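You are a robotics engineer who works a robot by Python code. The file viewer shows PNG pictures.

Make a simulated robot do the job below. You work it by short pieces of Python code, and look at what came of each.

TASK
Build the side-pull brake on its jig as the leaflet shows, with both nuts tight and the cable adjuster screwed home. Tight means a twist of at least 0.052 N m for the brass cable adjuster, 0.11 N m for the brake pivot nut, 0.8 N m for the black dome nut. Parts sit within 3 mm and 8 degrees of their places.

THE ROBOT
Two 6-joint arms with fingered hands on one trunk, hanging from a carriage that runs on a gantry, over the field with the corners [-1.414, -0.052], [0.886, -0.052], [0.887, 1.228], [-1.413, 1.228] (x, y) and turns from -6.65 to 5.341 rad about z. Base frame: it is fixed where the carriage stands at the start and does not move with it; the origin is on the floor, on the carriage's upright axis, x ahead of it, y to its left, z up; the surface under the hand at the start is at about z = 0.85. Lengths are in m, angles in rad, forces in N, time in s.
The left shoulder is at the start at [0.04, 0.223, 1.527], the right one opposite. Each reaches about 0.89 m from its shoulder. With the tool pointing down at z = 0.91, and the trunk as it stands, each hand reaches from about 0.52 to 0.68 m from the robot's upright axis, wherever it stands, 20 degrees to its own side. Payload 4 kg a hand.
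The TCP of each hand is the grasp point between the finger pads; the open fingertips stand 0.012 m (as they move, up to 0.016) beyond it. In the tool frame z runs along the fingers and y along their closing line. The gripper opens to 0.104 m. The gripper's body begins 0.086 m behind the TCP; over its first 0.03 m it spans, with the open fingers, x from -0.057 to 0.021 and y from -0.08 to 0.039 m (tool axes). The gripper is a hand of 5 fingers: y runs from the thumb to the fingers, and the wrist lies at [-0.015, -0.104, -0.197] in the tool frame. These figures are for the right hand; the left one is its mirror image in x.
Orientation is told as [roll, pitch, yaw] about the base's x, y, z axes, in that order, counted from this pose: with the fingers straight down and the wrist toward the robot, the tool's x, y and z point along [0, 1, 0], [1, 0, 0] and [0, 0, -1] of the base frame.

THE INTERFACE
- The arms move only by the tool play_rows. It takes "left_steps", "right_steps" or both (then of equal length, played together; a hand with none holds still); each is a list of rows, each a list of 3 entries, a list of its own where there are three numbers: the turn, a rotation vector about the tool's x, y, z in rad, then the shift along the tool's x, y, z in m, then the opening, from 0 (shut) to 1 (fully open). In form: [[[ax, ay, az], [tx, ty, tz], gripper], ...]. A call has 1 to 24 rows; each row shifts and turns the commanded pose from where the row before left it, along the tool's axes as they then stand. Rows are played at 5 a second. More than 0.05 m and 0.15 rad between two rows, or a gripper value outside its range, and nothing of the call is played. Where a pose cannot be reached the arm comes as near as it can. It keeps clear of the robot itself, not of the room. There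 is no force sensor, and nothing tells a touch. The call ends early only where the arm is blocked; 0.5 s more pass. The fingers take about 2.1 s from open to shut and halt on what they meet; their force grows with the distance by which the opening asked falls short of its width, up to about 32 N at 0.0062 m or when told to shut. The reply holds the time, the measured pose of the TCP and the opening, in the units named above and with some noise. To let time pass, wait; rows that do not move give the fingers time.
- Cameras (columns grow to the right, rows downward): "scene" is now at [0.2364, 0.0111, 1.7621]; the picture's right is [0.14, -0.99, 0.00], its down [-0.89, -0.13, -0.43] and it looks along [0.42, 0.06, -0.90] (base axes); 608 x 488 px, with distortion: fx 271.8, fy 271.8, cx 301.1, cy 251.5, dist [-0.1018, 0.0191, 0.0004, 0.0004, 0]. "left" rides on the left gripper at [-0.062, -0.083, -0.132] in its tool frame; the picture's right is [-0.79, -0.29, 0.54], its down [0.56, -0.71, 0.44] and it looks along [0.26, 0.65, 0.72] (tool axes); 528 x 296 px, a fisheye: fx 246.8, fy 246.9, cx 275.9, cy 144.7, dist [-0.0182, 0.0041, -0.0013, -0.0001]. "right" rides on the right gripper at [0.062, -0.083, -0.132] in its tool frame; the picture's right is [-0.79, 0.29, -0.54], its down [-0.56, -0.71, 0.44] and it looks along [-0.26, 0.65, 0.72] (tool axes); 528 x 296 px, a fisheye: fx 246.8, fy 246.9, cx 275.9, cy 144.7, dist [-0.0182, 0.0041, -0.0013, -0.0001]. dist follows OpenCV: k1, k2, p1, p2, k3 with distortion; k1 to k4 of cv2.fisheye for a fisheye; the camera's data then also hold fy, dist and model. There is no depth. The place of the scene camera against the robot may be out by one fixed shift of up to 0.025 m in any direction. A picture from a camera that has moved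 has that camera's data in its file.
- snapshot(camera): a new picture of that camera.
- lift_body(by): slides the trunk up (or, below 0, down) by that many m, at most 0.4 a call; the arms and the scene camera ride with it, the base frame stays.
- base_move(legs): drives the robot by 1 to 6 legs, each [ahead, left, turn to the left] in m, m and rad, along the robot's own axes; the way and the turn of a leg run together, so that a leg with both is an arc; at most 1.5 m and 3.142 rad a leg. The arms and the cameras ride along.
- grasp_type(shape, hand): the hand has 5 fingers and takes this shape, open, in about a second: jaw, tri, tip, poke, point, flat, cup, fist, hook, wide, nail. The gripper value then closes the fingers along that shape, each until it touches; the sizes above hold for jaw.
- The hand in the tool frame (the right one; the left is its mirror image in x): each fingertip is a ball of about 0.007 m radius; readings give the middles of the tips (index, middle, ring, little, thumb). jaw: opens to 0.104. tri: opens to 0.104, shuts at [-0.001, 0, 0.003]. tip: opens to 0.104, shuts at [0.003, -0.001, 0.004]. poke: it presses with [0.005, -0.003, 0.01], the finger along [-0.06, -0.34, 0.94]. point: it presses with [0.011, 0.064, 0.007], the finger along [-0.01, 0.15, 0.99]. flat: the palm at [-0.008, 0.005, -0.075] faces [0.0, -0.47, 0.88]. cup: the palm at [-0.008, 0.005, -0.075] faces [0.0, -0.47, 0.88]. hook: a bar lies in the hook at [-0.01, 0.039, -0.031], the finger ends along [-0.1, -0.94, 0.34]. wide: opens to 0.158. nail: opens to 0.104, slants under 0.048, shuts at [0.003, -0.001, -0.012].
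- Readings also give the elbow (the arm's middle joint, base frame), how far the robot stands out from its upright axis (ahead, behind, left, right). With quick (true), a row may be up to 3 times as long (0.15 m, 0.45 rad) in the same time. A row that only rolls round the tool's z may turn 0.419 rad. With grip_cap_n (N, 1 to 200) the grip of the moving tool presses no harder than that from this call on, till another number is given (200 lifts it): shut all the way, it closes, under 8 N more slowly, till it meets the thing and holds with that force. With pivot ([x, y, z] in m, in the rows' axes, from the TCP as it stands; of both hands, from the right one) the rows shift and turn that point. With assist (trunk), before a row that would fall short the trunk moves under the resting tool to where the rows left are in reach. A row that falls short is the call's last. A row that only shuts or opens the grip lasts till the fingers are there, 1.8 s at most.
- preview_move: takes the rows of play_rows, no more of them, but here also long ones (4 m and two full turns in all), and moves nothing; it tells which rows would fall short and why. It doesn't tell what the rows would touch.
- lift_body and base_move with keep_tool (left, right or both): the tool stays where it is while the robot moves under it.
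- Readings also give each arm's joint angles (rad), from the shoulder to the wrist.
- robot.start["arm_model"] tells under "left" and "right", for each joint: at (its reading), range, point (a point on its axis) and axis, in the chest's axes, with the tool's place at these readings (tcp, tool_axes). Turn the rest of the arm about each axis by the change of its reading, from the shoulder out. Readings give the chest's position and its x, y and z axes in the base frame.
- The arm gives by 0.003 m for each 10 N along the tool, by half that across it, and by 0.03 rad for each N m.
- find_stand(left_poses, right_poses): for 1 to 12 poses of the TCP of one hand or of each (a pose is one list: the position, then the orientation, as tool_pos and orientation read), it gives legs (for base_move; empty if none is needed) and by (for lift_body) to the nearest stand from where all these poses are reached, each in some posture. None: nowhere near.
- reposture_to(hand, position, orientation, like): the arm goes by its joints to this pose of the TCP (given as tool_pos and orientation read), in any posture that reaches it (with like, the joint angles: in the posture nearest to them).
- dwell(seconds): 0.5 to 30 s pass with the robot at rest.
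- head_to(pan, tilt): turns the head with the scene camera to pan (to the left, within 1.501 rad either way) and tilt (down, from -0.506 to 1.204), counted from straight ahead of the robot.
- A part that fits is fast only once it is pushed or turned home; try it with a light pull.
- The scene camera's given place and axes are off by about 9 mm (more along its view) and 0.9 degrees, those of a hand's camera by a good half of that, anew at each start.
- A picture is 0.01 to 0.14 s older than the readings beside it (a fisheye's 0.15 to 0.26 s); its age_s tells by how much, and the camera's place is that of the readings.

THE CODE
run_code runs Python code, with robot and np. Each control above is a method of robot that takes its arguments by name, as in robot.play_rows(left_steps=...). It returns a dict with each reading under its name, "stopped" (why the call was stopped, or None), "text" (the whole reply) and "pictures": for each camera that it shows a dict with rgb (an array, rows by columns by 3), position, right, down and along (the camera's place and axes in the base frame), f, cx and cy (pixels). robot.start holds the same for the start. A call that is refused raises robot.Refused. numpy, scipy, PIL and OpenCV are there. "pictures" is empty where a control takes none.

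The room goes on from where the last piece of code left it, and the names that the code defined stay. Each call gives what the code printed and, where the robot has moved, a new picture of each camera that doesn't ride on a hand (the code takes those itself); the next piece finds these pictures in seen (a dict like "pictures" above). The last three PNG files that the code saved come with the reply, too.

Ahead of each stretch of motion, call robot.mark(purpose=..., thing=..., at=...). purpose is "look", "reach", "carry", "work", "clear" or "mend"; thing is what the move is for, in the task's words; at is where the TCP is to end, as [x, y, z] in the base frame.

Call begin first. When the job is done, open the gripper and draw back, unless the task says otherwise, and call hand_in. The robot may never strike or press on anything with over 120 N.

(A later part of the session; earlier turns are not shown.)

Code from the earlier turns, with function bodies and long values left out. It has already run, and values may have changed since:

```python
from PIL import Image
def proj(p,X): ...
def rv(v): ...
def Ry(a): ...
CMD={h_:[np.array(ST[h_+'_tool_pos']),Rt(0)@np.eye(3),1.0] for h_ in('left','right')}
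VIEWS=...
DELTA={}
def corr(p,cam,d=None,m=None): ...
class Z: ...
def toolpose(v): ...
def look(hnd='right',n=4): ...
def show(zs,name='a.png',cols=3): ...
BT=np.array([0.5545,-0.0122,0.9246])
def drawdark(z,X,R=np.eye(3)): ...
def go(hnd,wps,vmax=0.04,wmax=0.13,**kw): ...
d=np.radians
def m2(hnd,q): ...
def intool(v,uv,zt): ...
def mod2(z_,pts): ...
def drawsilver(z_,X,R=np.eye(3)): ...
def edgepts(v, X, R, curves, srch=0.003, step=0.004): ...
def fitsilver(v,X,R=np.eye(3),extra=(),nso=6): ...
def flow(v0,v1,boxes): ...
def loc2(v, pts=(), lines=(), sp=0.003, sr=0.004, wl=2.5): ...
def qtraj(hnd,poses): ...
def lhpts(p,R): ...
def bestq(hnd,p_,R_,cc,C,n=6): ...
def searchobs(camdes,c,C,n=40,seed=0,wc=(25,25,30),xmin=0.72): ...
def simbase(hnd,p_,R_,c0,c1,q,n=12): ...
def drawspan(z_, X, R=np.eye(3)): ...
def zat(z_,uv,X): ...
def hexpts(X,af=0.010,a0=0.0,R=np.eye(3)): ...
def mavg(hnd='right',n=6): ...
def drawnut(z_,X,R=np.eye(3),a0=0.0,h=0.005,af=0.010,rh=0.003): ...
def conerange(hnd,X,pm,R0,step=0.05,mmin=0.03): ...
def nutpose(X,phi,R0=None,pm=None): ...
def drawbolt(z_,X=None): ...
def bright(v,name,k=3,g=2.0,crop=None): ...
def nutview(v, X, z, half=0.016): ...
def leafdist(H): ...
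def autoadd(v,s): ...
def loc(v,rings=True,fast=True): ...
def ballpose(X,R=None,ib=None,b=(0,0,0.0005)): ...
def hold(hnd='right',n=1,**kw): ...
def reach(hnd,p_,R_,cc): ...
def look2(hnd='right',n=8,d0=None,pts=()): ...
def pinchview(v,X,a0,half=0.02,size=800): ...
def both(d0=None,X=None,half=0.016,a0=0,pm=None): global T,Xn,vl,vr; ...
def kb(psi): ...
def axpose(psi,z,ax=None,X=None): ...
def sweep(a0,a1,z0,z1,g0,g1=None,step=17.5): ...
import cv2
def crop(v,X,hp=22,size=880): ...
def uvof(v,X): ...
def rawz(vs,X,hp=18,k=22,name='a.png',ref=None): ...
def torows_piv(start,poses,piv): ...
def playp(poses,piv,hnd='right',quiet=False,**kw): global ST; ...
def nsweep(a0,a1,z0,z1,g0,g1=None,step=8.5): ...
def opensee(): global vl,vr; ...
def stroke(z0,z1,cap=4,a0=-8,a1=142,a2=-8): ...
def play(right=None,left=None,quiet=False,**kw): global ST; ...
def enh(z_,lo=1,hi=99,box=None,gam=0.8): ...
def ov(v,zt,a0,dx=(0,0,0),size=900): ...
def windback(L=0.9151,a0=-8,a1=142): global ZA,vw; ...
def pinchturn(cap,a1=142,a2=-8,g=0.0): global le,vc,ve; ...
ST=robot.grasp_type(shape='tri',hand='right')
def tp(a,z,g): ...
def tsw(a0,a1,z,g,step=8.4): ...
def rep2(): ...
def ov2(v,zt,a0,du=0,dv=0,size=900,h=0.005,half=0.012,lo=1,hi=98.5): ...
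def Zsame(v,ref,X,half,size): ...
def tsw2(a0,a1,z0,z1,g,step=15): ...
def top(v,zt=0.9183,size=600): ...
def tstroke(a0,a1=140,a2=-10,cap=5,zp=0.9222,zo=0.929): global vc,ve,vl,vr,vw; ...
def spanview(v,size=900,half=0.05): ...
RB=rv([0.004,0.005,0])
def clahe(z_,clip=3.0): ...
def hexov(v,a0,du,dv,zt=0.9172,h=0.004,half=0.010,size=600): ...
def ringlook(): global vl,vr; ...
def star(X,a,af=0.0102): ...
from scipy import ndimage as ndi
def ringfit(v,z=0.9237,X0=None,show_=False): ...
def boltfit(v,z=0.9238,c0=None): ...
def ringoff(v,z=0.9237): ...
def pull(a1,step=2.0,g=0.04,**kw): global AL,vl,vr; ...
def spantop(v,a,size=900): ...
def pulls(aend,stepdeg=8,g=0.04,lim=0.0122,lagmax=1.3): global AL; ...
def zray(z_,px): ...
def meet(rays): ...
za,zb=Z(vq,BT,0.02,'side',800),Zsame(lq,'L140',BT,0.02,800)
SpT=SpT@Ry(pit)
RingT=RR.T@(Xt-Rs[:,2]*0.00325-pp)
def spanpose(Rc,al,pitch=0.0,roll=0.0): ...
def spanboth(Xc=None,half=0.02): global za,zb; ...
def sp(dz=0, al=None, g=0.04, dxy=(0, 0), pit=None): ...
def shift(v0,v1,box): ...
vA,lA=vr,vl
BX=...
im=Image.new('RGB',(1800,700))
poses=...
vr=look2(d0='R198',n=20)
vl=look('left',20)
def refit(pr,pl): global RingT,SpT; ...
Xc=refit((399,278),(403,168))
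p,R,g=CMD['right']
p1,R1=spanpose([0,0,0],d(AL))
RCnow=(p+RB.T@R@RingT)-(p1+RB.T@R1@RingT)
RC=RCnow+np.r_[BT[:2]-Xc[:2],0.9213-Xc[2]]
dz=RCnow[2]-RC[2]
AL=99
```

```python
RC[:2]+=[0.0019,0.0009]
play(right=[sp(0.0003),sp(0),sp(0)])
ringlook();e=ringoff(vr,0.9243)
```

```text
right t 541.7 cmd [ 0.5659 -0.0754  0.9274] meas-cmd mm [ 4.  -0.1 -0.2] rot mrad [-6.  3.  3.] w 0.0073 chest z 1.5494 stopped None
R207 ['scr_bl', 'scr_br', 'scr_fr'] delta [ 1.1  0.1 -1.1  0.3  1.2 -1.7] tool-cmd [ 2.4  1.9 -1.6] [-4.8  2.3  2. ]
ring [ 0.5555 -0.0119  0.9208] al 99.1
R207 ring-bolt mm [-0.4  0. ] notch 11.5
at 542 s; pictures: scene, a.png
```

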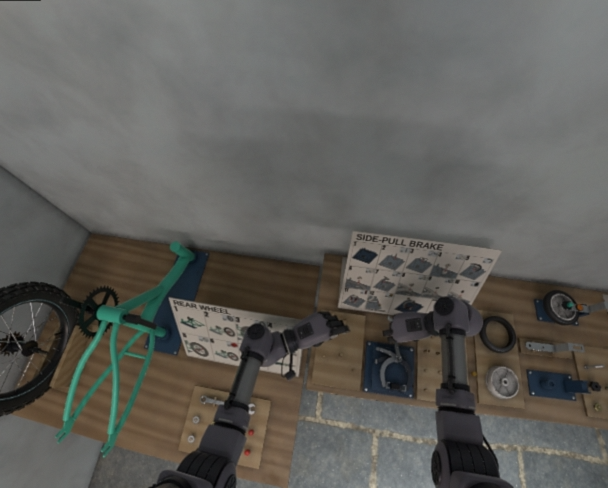

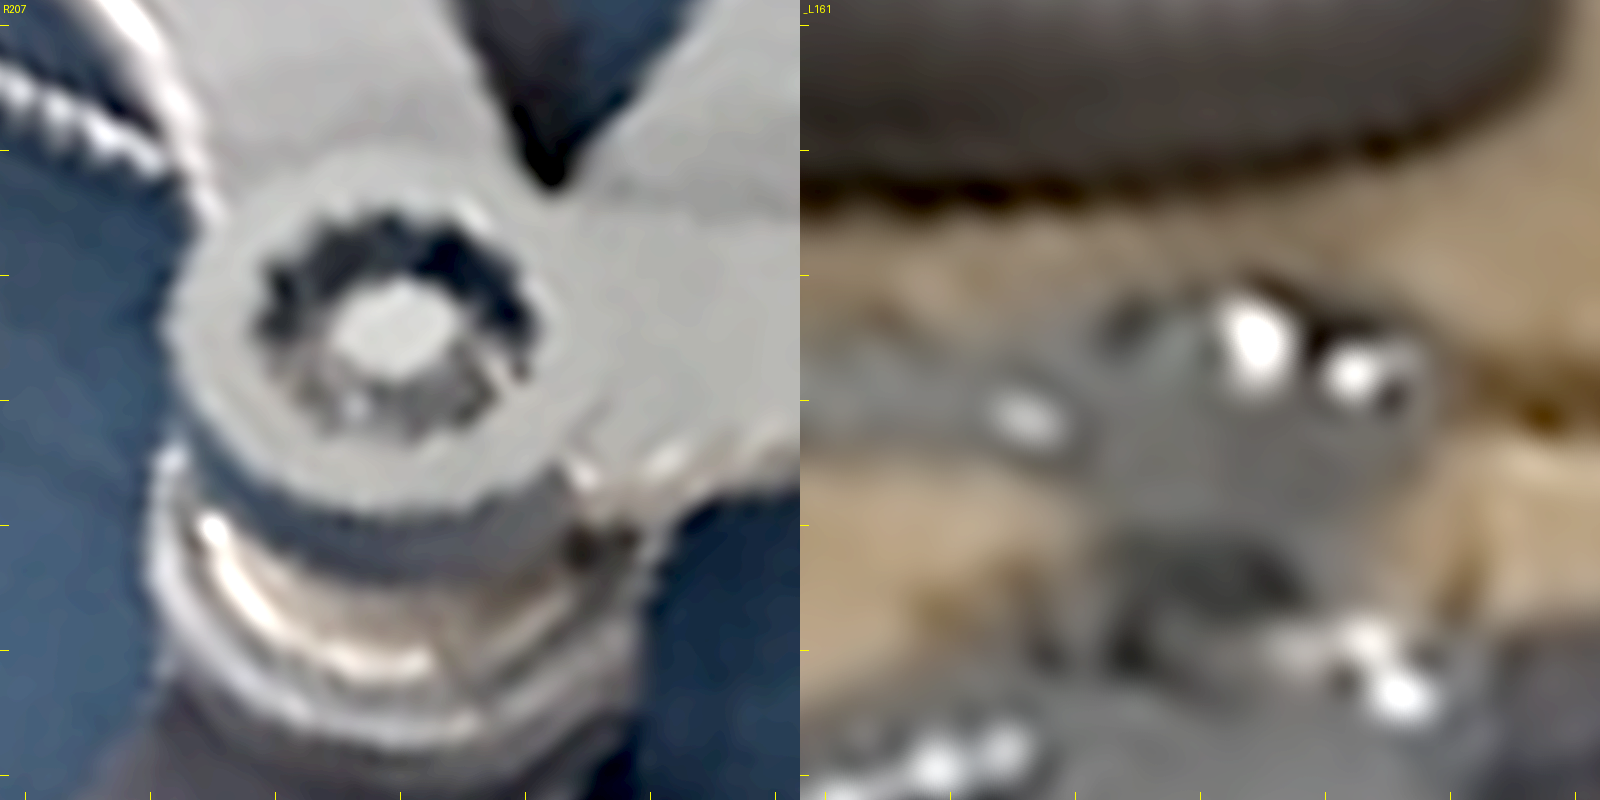

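```python
play(right=[sp(-0.0005,98.5,pit=d(1)),sp(-0.001,97.7,pit=d(2)),sp(-0.0015,96.8,pit=d(2.5)),sp(-0.002,95.8,pit=d(2.5)),sp(-0.0025,94.8,pit=d(2.5)),sp(-0.0025,93.8,pit=d(2.5)),sp(-0.0025,93,pit=d(2.5))]+[sp(-0.0025,93,pit=d(2.5))]*2);RC[2]-=0.0025;AL=93;PIT=d(2.5)
ringlook();e=ringoff(vr)
```

```text
right t 543.6 cmd [ 0.5592 -0.076   0.9248] meas-cmd mm [ 3.6 -0.6  0.1] rot mrad [-3.  2.  6.] w 0.0064 chest z 1.5494 stopped None
R208 ['scr_bl', 'scr_br', 'scr_fr'] delta [ 0.8  0.5  0.8 -0.4  1.1 -1.9] tool-cmd [ 3.1  2.2 -2.4] [-0.5  2.7  3.4]
ring [ 0.5559 -0.0115  0.9149] al 93.2
R208 ring-bolt mm [0.7 0.7] notch 19.0
at 544 s; pictures: scene, a.png
```

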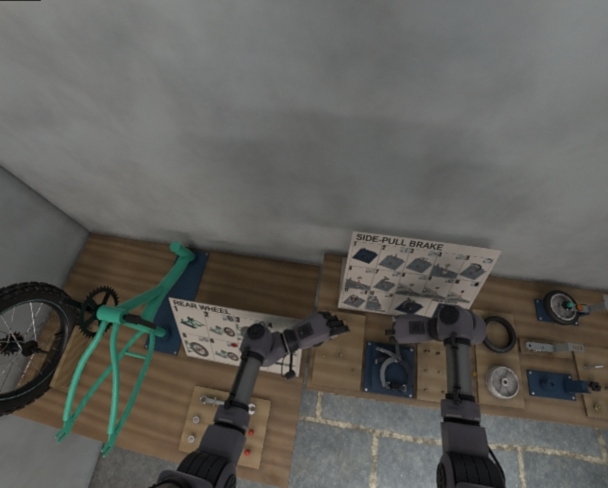

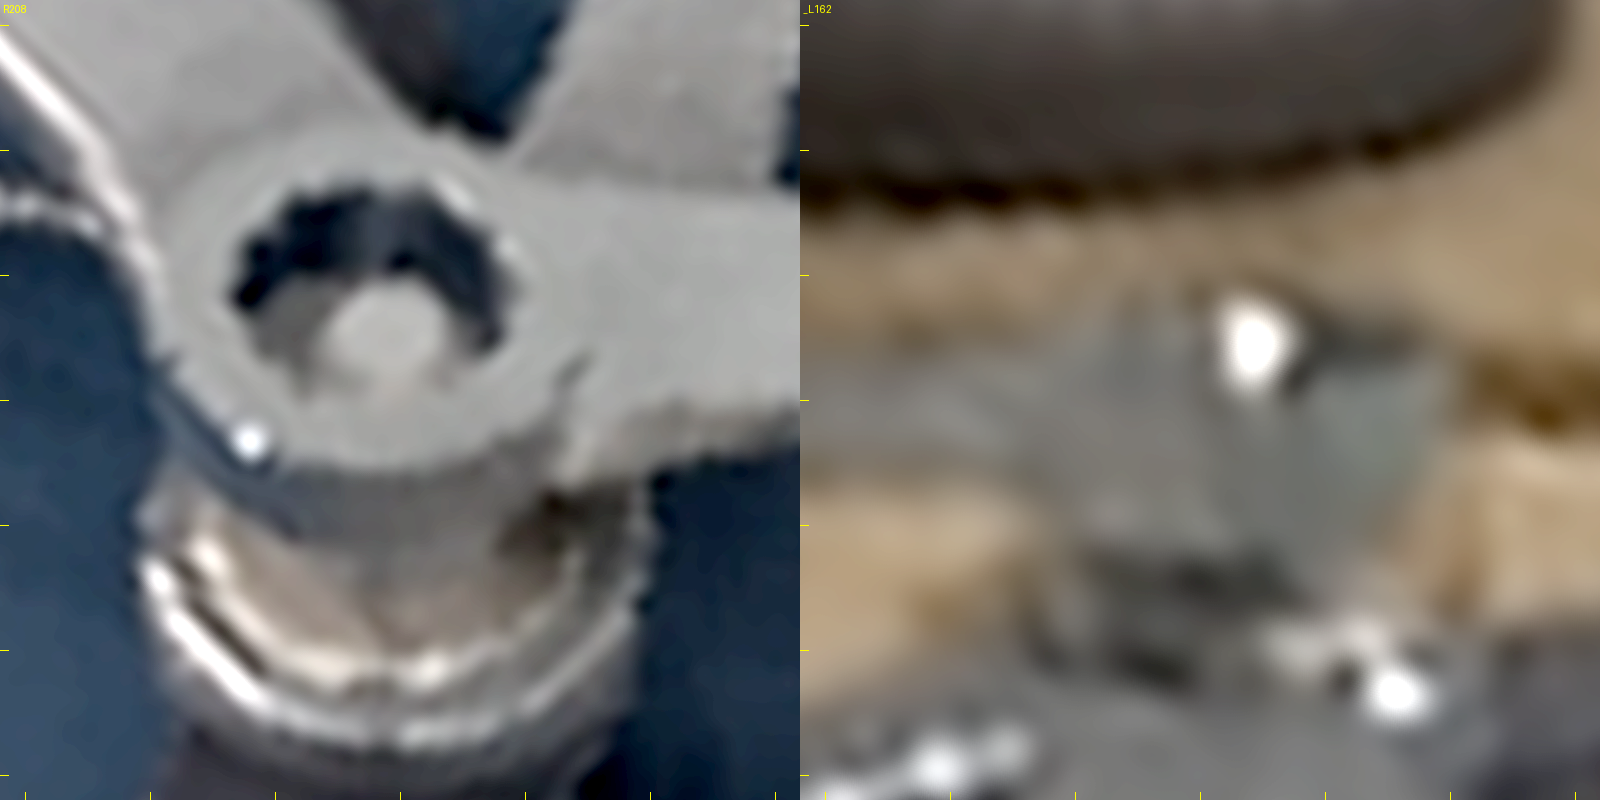

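```python
im=Image.new('RGB',(1800,1400))
for i,v in enumerate(['R207',vr]):
    a=np.clip(VIEWS[v][1]['rgb'].astype(float)*1.4,0,255).astype(np.uint8);im.paste(Image.fromarray(a).crop((160,110,340,250)).resize((900,700),Image.BICUBIC),(i*900,0))
for i,v in enumerate(['L161',vl]):
    z_=enh(Zsame(v,'L140',np.array([0.557,-0.05,0.922]),0.06,900),0.5,99.5);im.paste(z_.im.crop((0,100,900,800)),(i*900,700))
im.save('a.png');print(np.array(ST['right_fingertips'])[[0,1,4]].tolist())
```

```text
[[0.0058, 0.0096, 0.0042], [-0.0103, 0.0086, 0.0044], [0.0008, -0.0108, 0.0035]]
at 544 s; pictures: a.png
```

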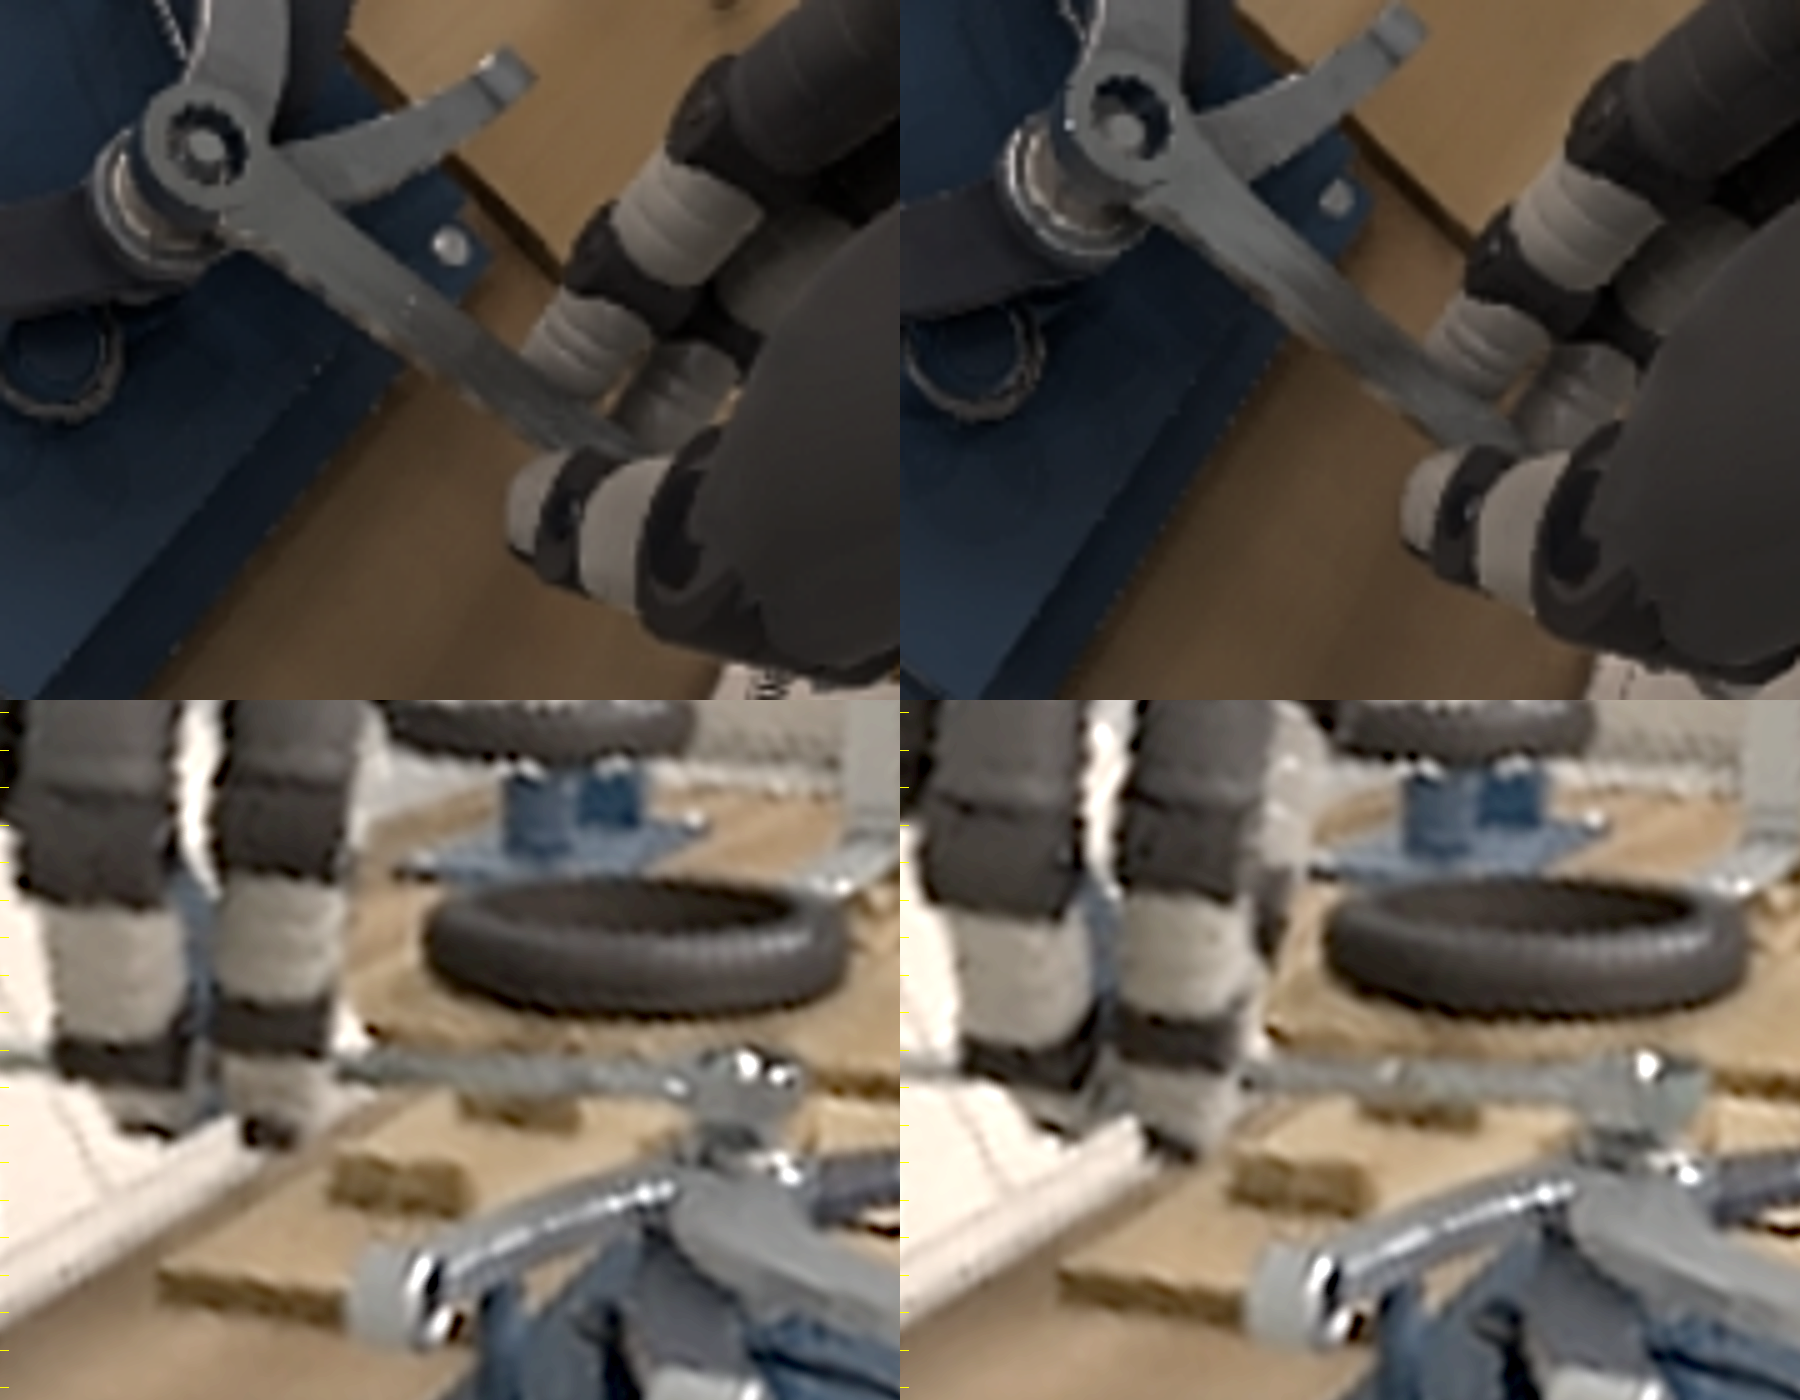

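```python
vr=look2(d0=vr,n=30)
Xc=np.r_[BT[:2],0.9145]
show([clahe(Z(v,Xc,0.011,'side',600),2.5) for v in ('R197','R205',vr)]+[clahe(Zsame(v,'L140',Xc,0.011,600),2) for v in ('L151','L159','L162')],cols=3)
for v in ('R197','R205',vr):
    cam,p=VIEWS[v];c=corr(p,cam,DELTA[v])['position'];e_=np.array(c)-BT;print(v,np.degrees(np.arctan2(e_[1],e_[0])).round(1)%360)
```

```text
R209 ['scr_bl', 'scr_br', 'scr_fr'] delta [ 0.7  0.6  2.  -0.4  1.1 -1.9] tool-cmd [ 3.2  2.3 -2.4] [-0.6  2.8  4.7]
R197 194.5
R205 192.6
R209 178.8
at 544 s; pictures: a.png
```

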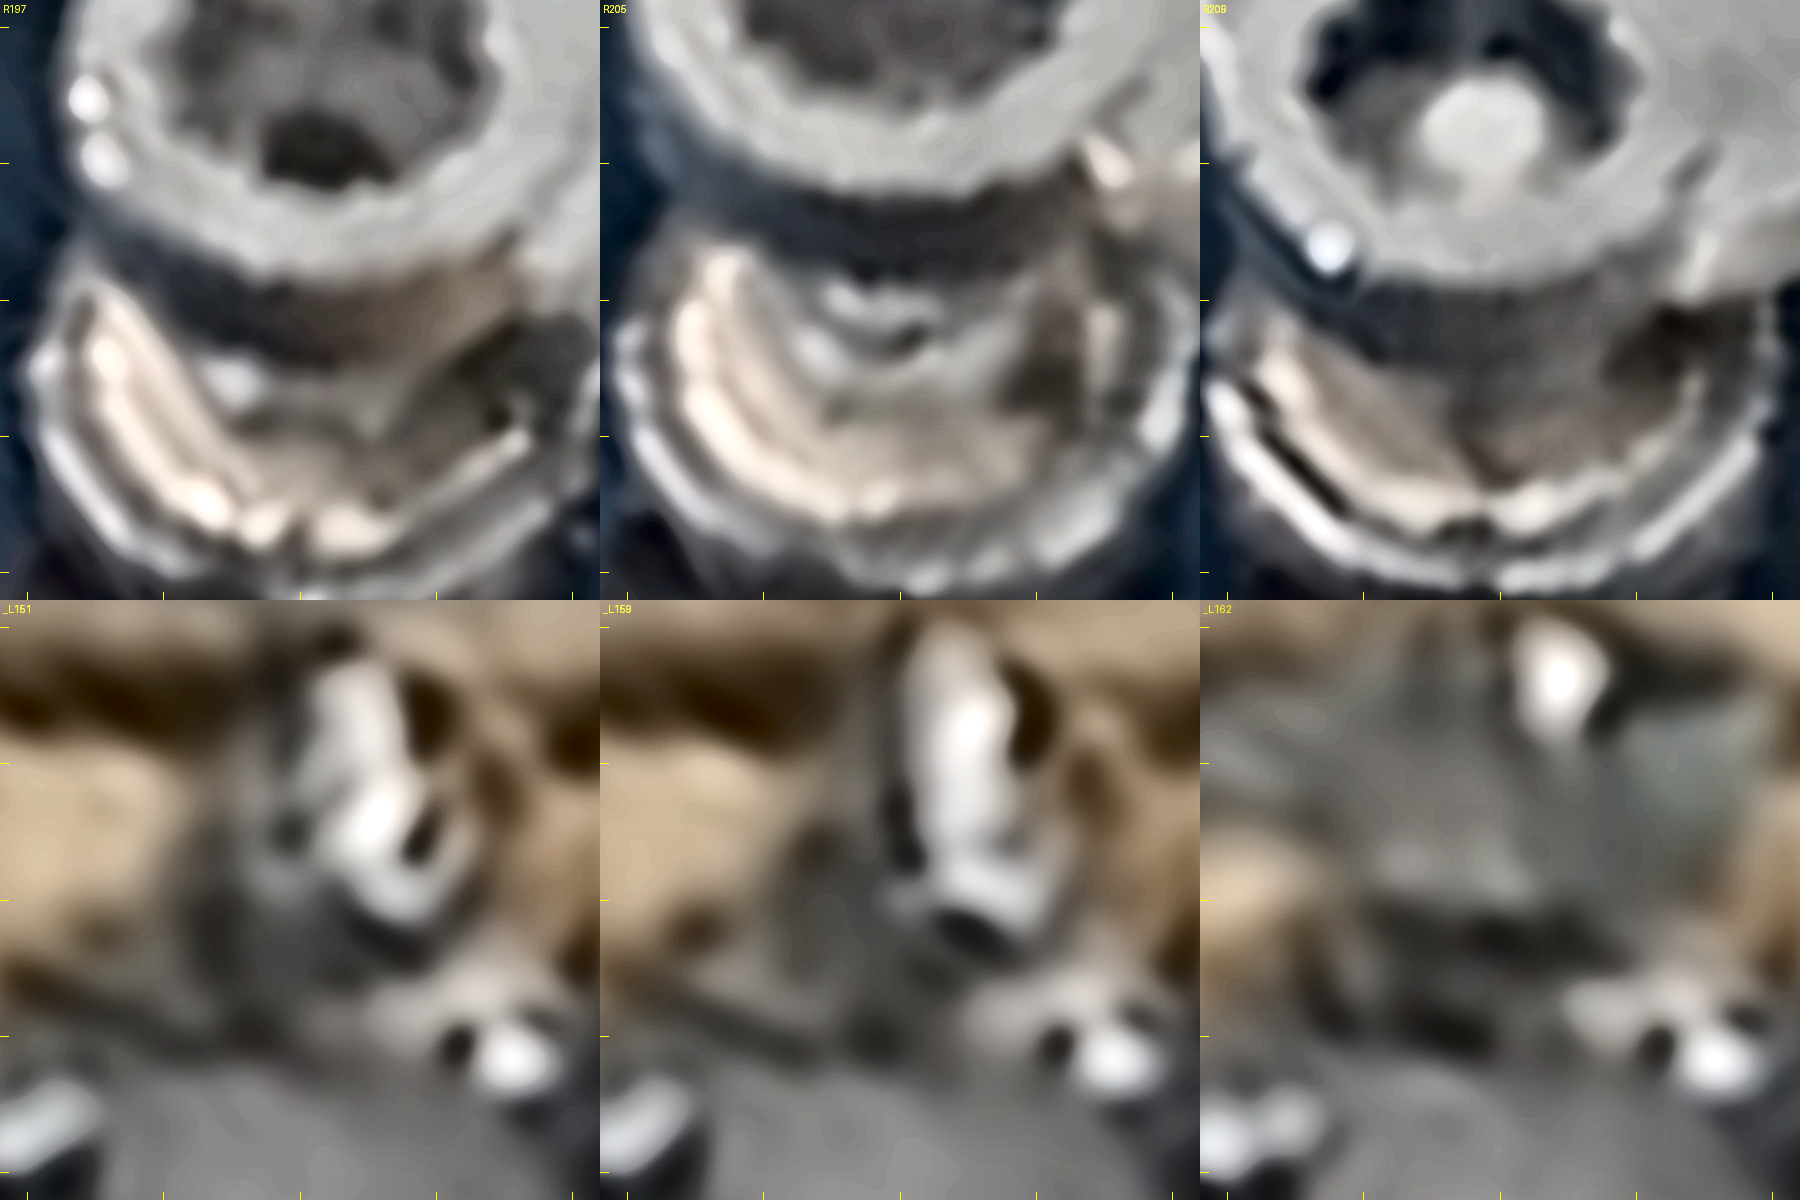

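```python
PIT=0.0
play(right=[sp(0.0015,95,pit=d(1.2)),sp(0.003,99),sp(0.003,103),sp(0.003,105.5),sp(0.003,105.5),sp(0.003,105.5)]);RC[2]+=0.003;AL=105.5
ringlook();e=ringoff(vr,0.9246)
```

```text
right t 544.9 cmd [ 0.5728 -0.0736  0.9279] meas-cmd mm [ 4.6 -0.7 -0.8] rot mrad [-9.  2.  6.] w 0.0063 chest z 1.5494 stopped None
R210 ['scr_bl', 'scr_br', 'scr_fr'] delta [ 1.2  0.8  0.7 -1.4  1.4 -0.6] tool-cmd [ 2.9  1.6 -2.3] [-7.7  3.6  6.4]
ring [ 0.5558 -0.0124  0.9206] al 105.9
R210 ring-bolt mm [0.5 0.4] notch 15.5
at 545 s; pictures: scene, a.png
```

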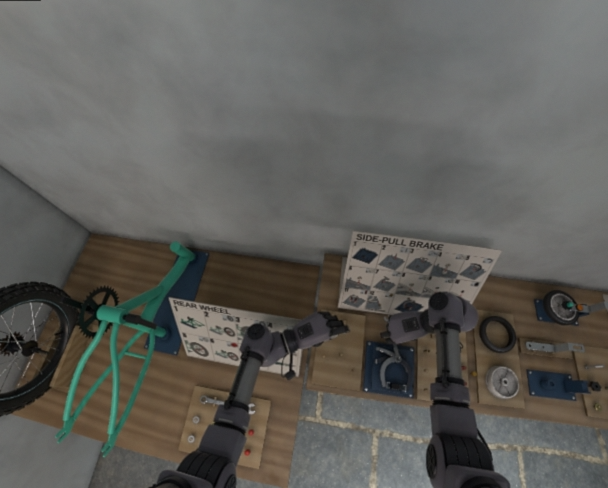

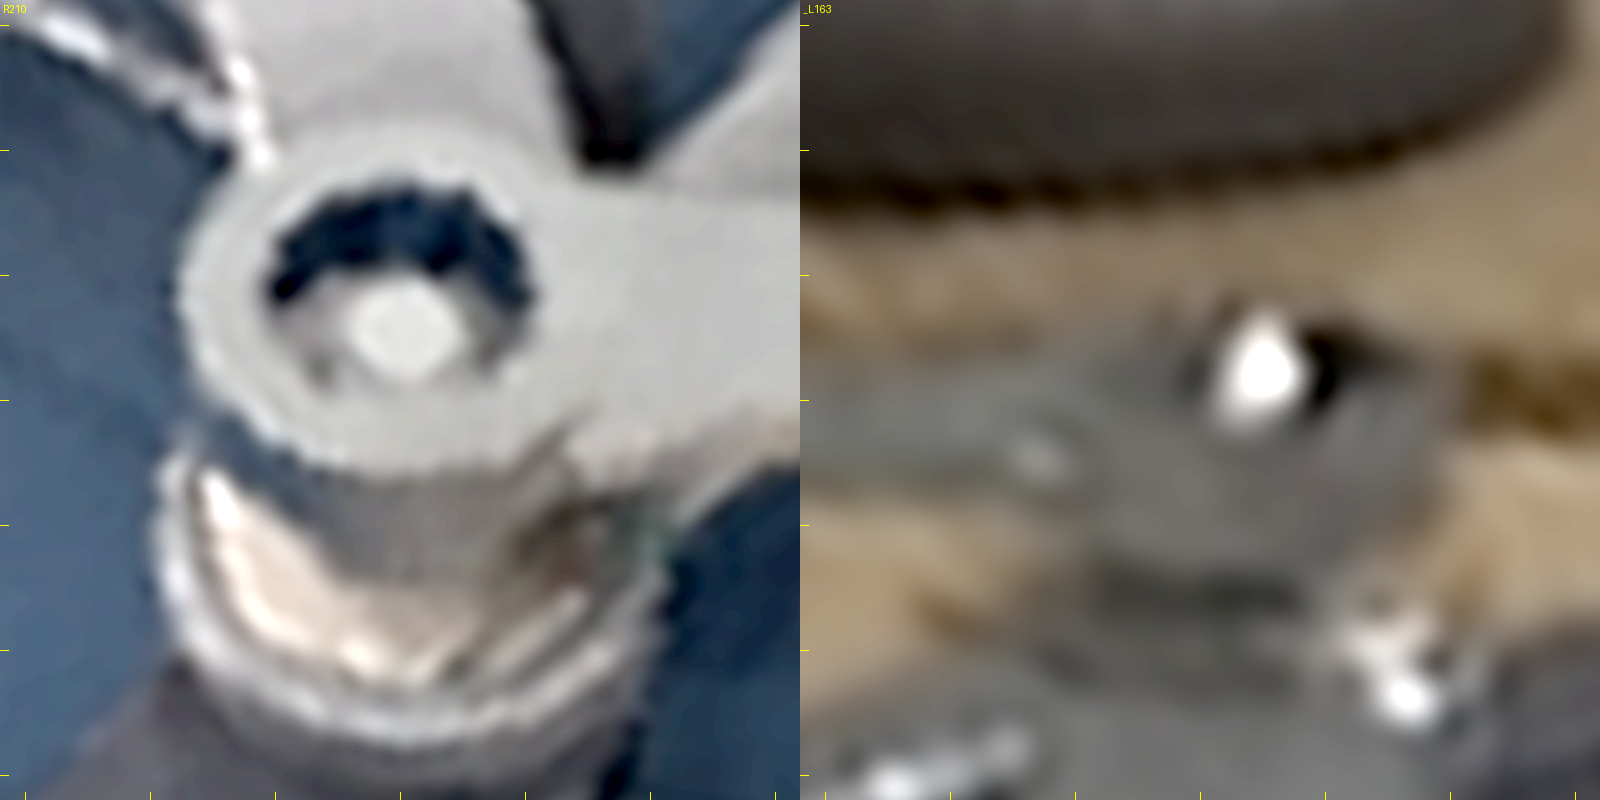

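```python
vr=look2(d0=vr,n=30);vl=look('left',30)
def holefit(v,c0,R0=np.eye(3),a0=15):
    # edge fit of the 12-point hole; returns centre, normal
    cam,p=VIEWS[v];P=corr(p,cam,DELTA[v]);a=cv2.GaussianBlur(p['rgb'].astype(np.float32).mean(2),(0,0),0.4)
    def samp(Y):q=proj(P,Y);return ndi.map_coordinates(a,[q[:,1],q[:,0]],order=3,mode='nearest')
    an=np.arange(120)*2*np.pi/120;E=np.c_[np.cos(an),np.sin(an),0*an];rs=np.arange(0.004,0.0072,0.00005);pts=[]
    for e_ in E:
        s_=samp(c0+np.outer(rs,R0@e_));g_=np.gradient(s_);i=g_.argmax()
        if g_[i]>1.2:pts.append(proj(P,c0+rs[i]*(R0@e_)))
    return np.array(pts).reshape(-1,2)
Xc=BT-[0,0,0.004]
def ringdraw(z_,X,R):
    for dz,col in ((0.00325,(0,255,0)),(-0.00325,(255,0,255))):
        z_.circ(X+R@[0,0,dz],0.00875,R=R,col=col);z_.circ(X+R@[0,0,dz],0.0055,R=R,col=col)
    return z_
u=np.array([np.cos(d(18)),np.sin(d(18)),0]);ax=np.array([-u[1],u[0],0]);zs=[]
for off,z,roll in ((0.0019,0.9202,0),(0.0021,0.9195,8)):
    R_=rv(ax*d(roll));Xr=np.r_[BT[:2],z]+off*u-R_[:,2]*0.00325+[0,0,0.00325]
    z1=enh(Z(vr,Xc,0.016,'side',800),0.5,99.5);z2=enh(Zsame(vl,'L140',Xc,0.016,800),0.5,99.5)
    zs+=[ringdraw(z1,Xr,R_),ringdraw(z2,Xr+z2.U*0.001,R_)]
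show(zs,cols=2)
```

```text
R211 ['scr_bl', 'scr_br', 'scr_fr'] delta [ 1.3  0.9 -0.3 -1.5  1.4 -0.3] tool-cmd [ 2.8  1.5 -2. ] [-7.6  3.6  5.4]
at 545 s; pictures: a.png
```

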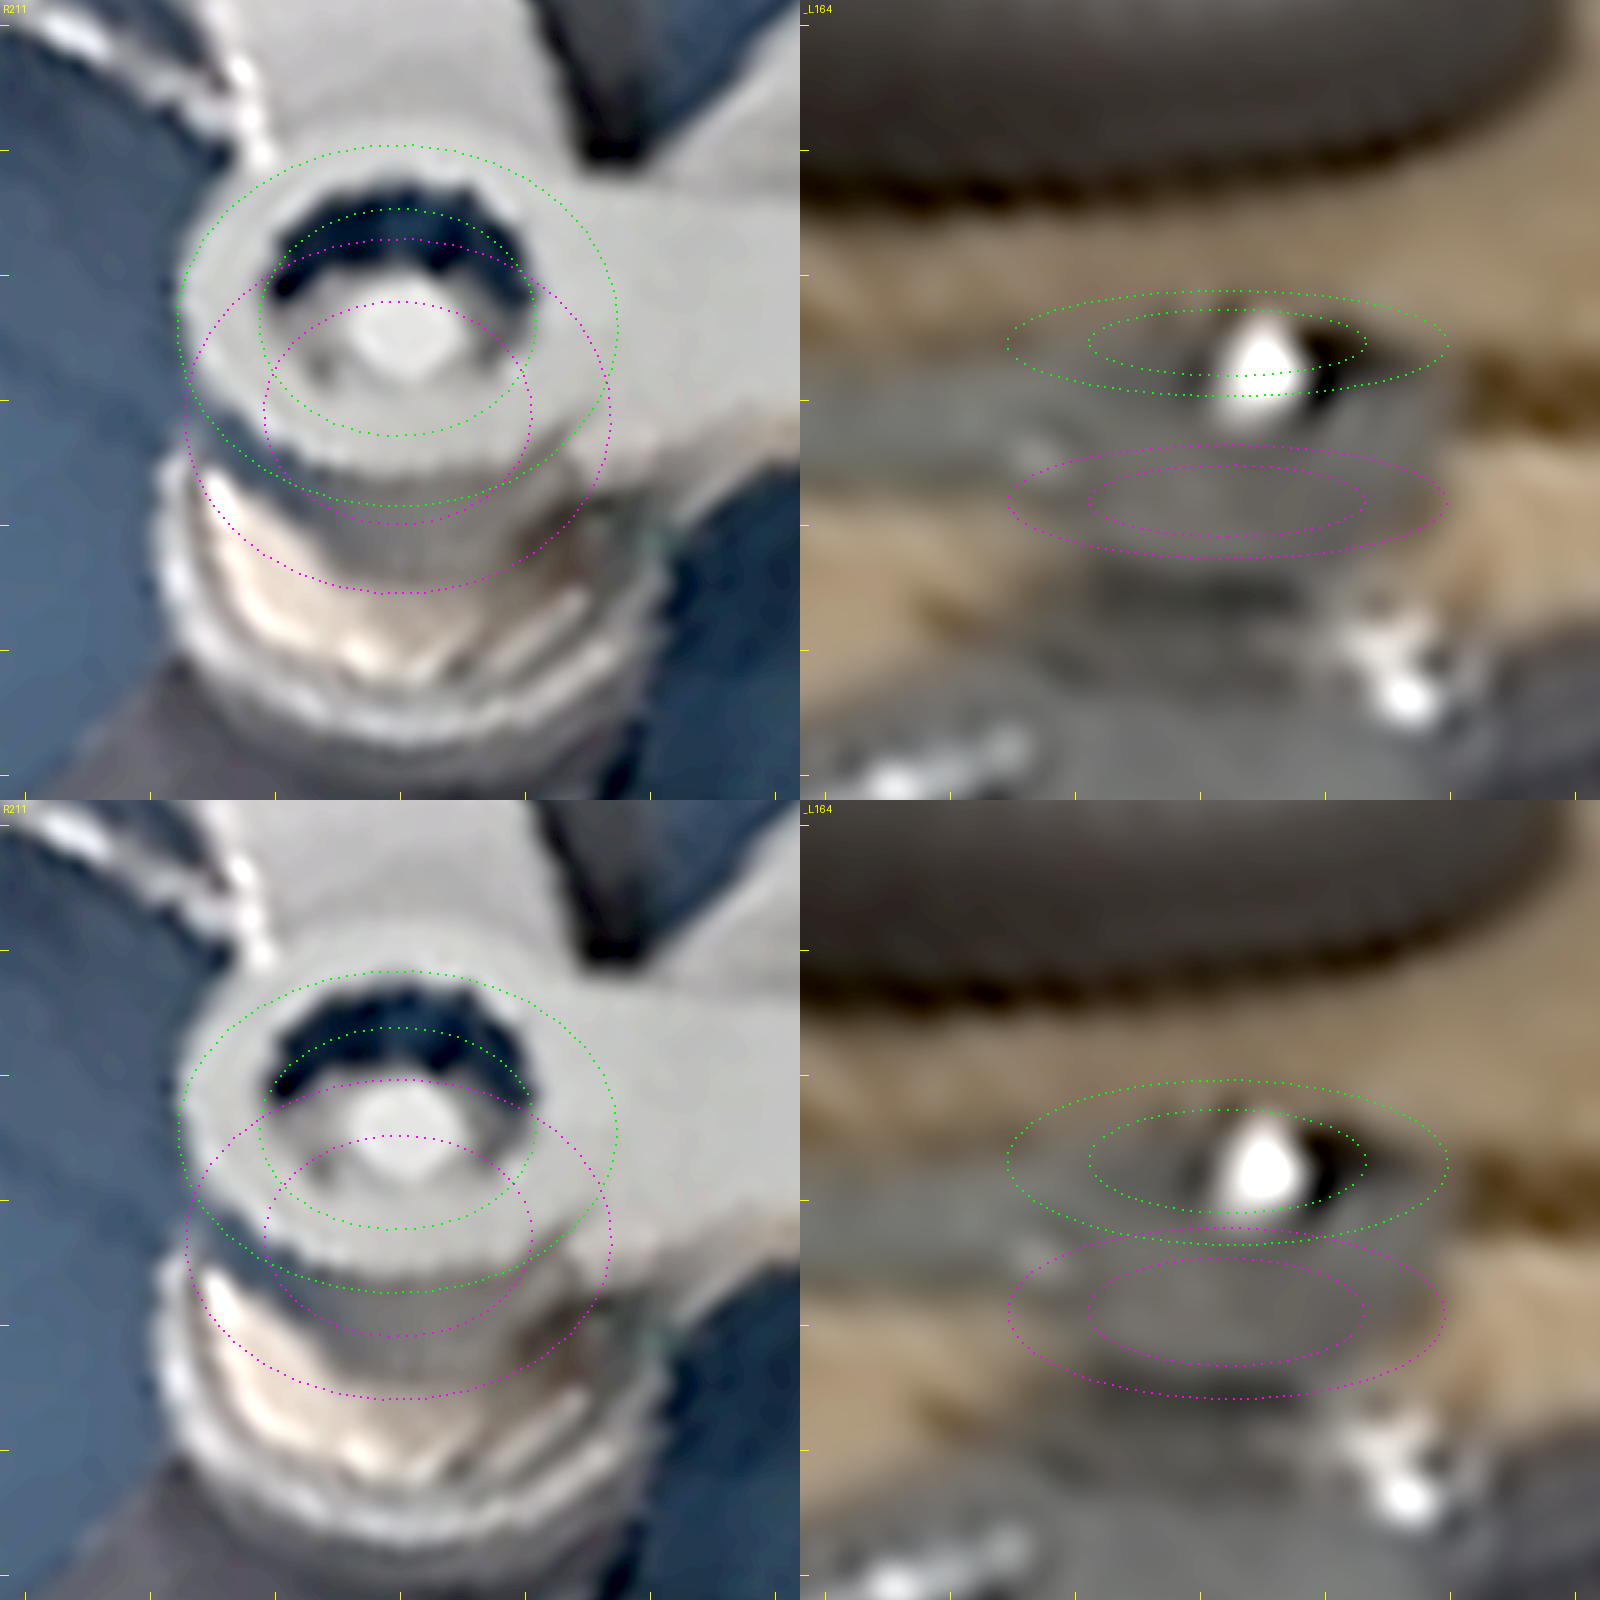

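```python
RC[:2]-=0.0021*u[:2]
play(right=[sp(0.0005,dxy=0.001*u[:2]),sp(0.0003),sp(0),sp(0)])
ringlook();e=ringoff(vr,0.9232)
```

```text
right t 545.8 cmd [ 0.5708 -0.0743  0.9279] meas-cmd mm [3.9 0.7 0.6] rot mrad [-10.   1.   4.] w 0.0061 chest z 1.5494 stopped None
R212 ['scr_bl', 'scr_br', 'scr_fr'] delta [ 1.6  0.8 -0.3 -1.   2.2 -0.9] tool-cmd [ 2.2  2.1 -1.4] [-7.8  4.4  2.9]
ring [ 0.5533 -0.0125  0.9214] al 105.7
R212 ring-bolt mm [0.1 0.7] notch 15.1
at 546 s; pictures: scene, a.png
```

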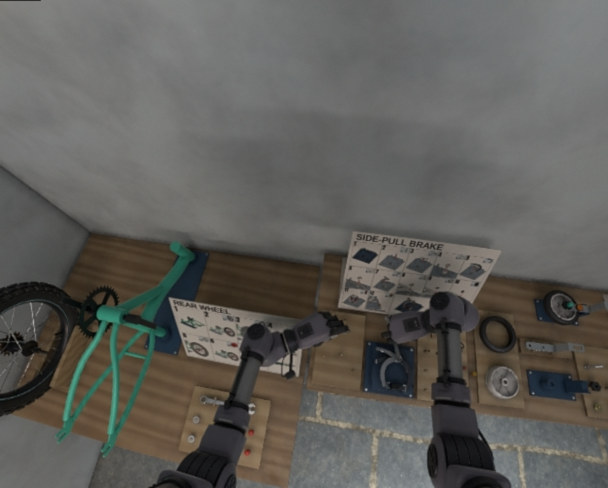

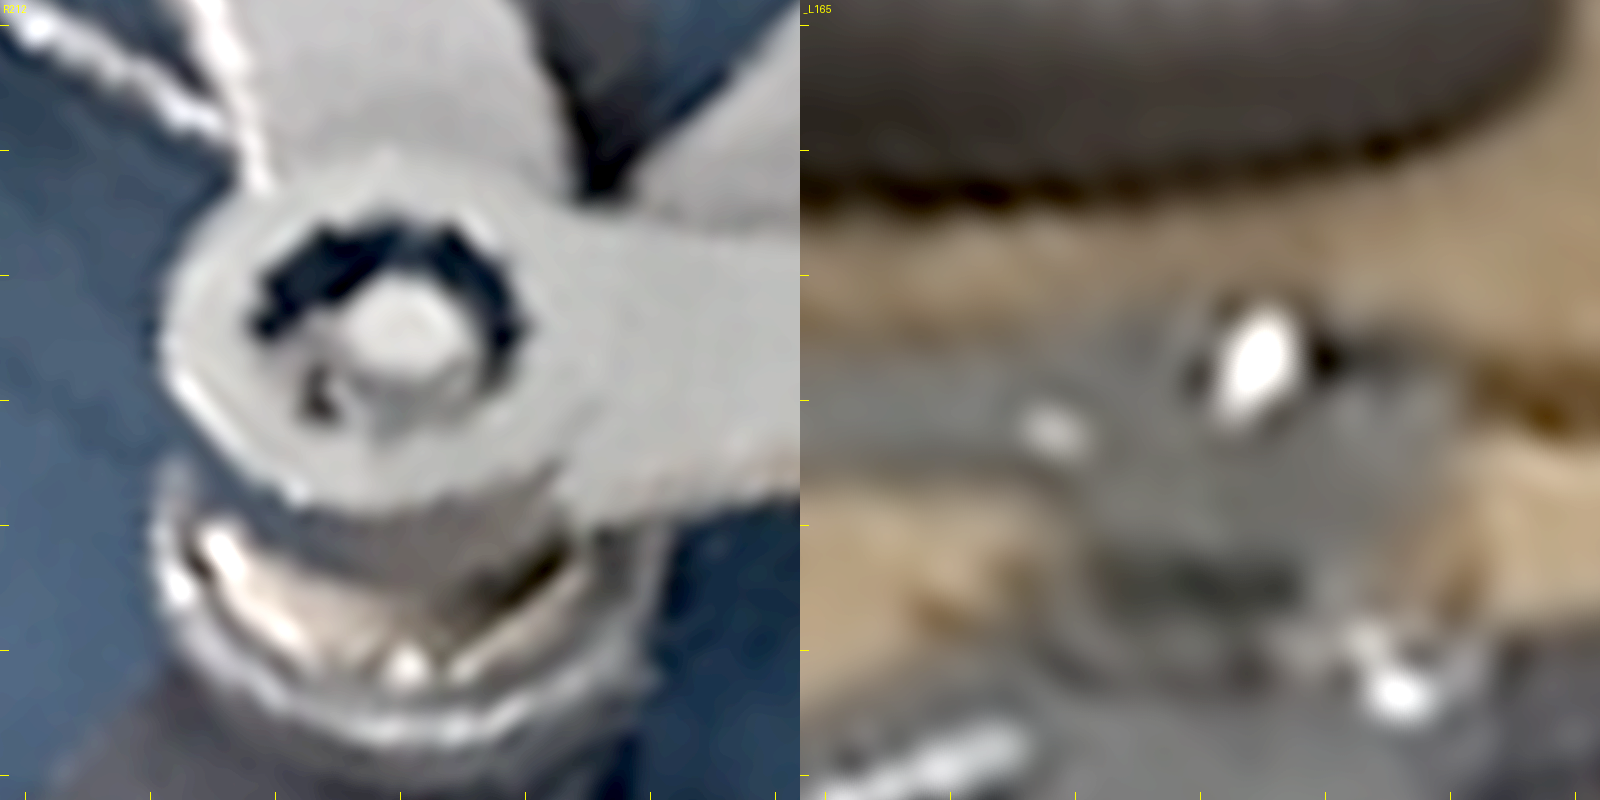

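```python
RC[:2]+=[-0.0002,-0.0007]
play(right=[sp(-0.0005),sp(-0.002),sp(-0.0035),sp(-0.0045),sp(-0.0045),sp(-0.0045)]);RC[2]-=0.0045
ringlook();e=ringoff(vr,0.9232)
```

```text
right t 547.1 cmd [ 0.5706 -0.075   0.9234] meas-cmd mm [ 3.4 -0.6 -0.1] rot mrad [-10.   1.   4.] w 0.0061 chest z 1.5494 stopped None
R213 ['scr_bl', 'scr_br', 'scr_fr'] delta [ 1.   0.6 -1.  -0.1  1.  -1.3] tool-cmd [ 2.5  2.2 -1.8] [-7.1  2.6  3.4]
ring [ 0.5534 -0.0131  0.9165] al 105.7
R213 ring-bolt mm [ 0.1 -1.1] notch 20.5
at 547 s; pictures: scene, a.png
```

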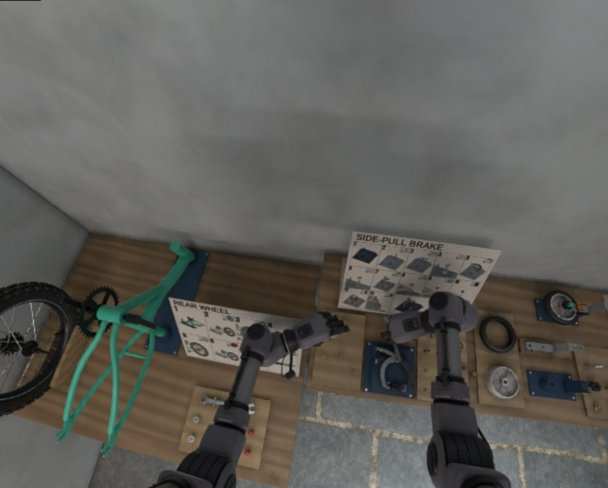

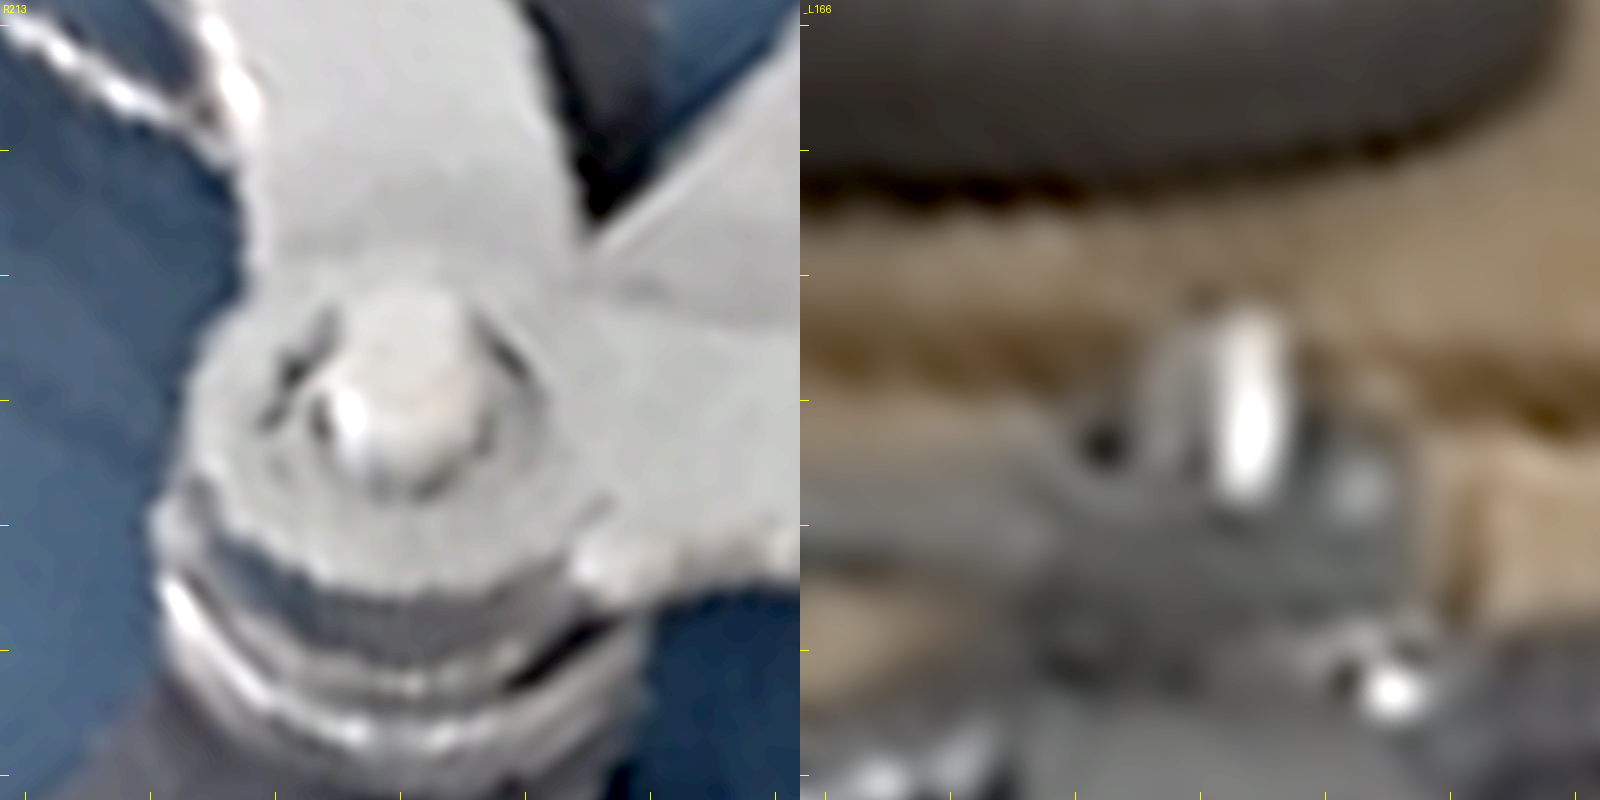

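```python
vref=vr;HIST=[]
FB=dict(indexDIP=(274,152,300,176),middle=(286,176,306,194),thumbIP=(264,198,292,228))
def pullto(a1,step=2.2,g=0.04,**kw):
    global AL,vr
    n=int(np.ceil(abs(a1-AL)/step));poses=[sp(0,AL+(a1-AL)*(i+1)/n,g) for i in range(n)]
    play(right=poses+[poses[-1]],quiet=True,**kw);AL=a1
    vr=look2(d0=vr,n=8);pp,RR=toolpose(vr);t=np.array([-np.sin(d(AL)),np.cos(d(AL))]);T_=np.array(ST['right_fingertips'])
    ang=np.degrees(np.arctan2(*(BT-pp)[1::-1]));angc=np.degrees(np.arctan2(*(BT-CMD['right'][0])[1::-1]))
    print('al %.1f  held back mm %.1f'%(AL,(pp-CMD['right'][0])[:2]@t*1000),'tips y',T_[[0,1,4],1],'w',ST['right_width'],[(k,(shift(vref,vr,b) or [None])[0]) for k,b in FB.items()]);HIST.append((AL,vr))
    return T_
for a in (96,92,88):
    T_=pullto(a)
    if T_[:2,1].mean()>0.0118:break
im=Image.new('RGB',(1800,700))
for i,v in enumerate([vref,vr]):
    a=np.clip(VIEWS[v][1]['rgb'].astype(float)*1.4,0,255).astype(np.uint8);im.paste(Image.fromarray(a).crop((160,110,340,250)).resize((900,700),Image.BICUBIC),(i*900,0))
im.save('a.png')
```

```text
R214 ['scr_bl', 'scr_br', 'scr_fr'] delta [-0.6  0.5  5.2 -0.5 -0.3 -2. ] tool-cmd [ 2.8  1.2 -2.2] [-2.5  3.4 11.1]
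al 96.0  held back mm -2.9 tips y [ 0.0096  0.0101 -0.0103] w 0.0061 [('indexDIP', array([-0.11, -0.14], dtype=float32)), ('middle', array([-0.52, -0.14], dtype=float32)), ('thumbIP', array([-0.01,  0.04], dtype=float32))]
R215 ['scr_bl', 'scr_br', 'scr_fr'] delta [ 0.2  0.7  5.5 -0.8  1.2 -1.4] tool-cmd [ 4.2  2.5 -2.6] [-4.3  1.9  6.4]
al 92.0  held back mm -4.3 tips y [ 0.0096  0.0101 -0.0103] w 0.0063 [('indexDIP', array([-0.05, -0.31], dtype=float32)), ('middle', array([-0.35, -0.48], dtype=float32)), ('thumbIP', array([ 0.24, -0.24], dtype=float32))]
R216 ['scr_bl', 'scr_br', 'scr_fr'] delta [-0.7  0.9 10.9 -0.8  0.8 -1.9] tool-cmd [ 5.2  2.3 -2.3] [-5.   0.4 19.4]
al 88.0  held back mm -5.1 tips y [ 0.0114  0.0113 -0.0098] w 0.0078 [('indexDIP', array([ 0.68, -1.64], dtype=float32)), ('middle', array([-0.43, -1.33], dtype=float32)), ('thumbIP', array([-0.52, -0.97], dtype=float32))]
at 550 s; pictures: scene, a.png
```

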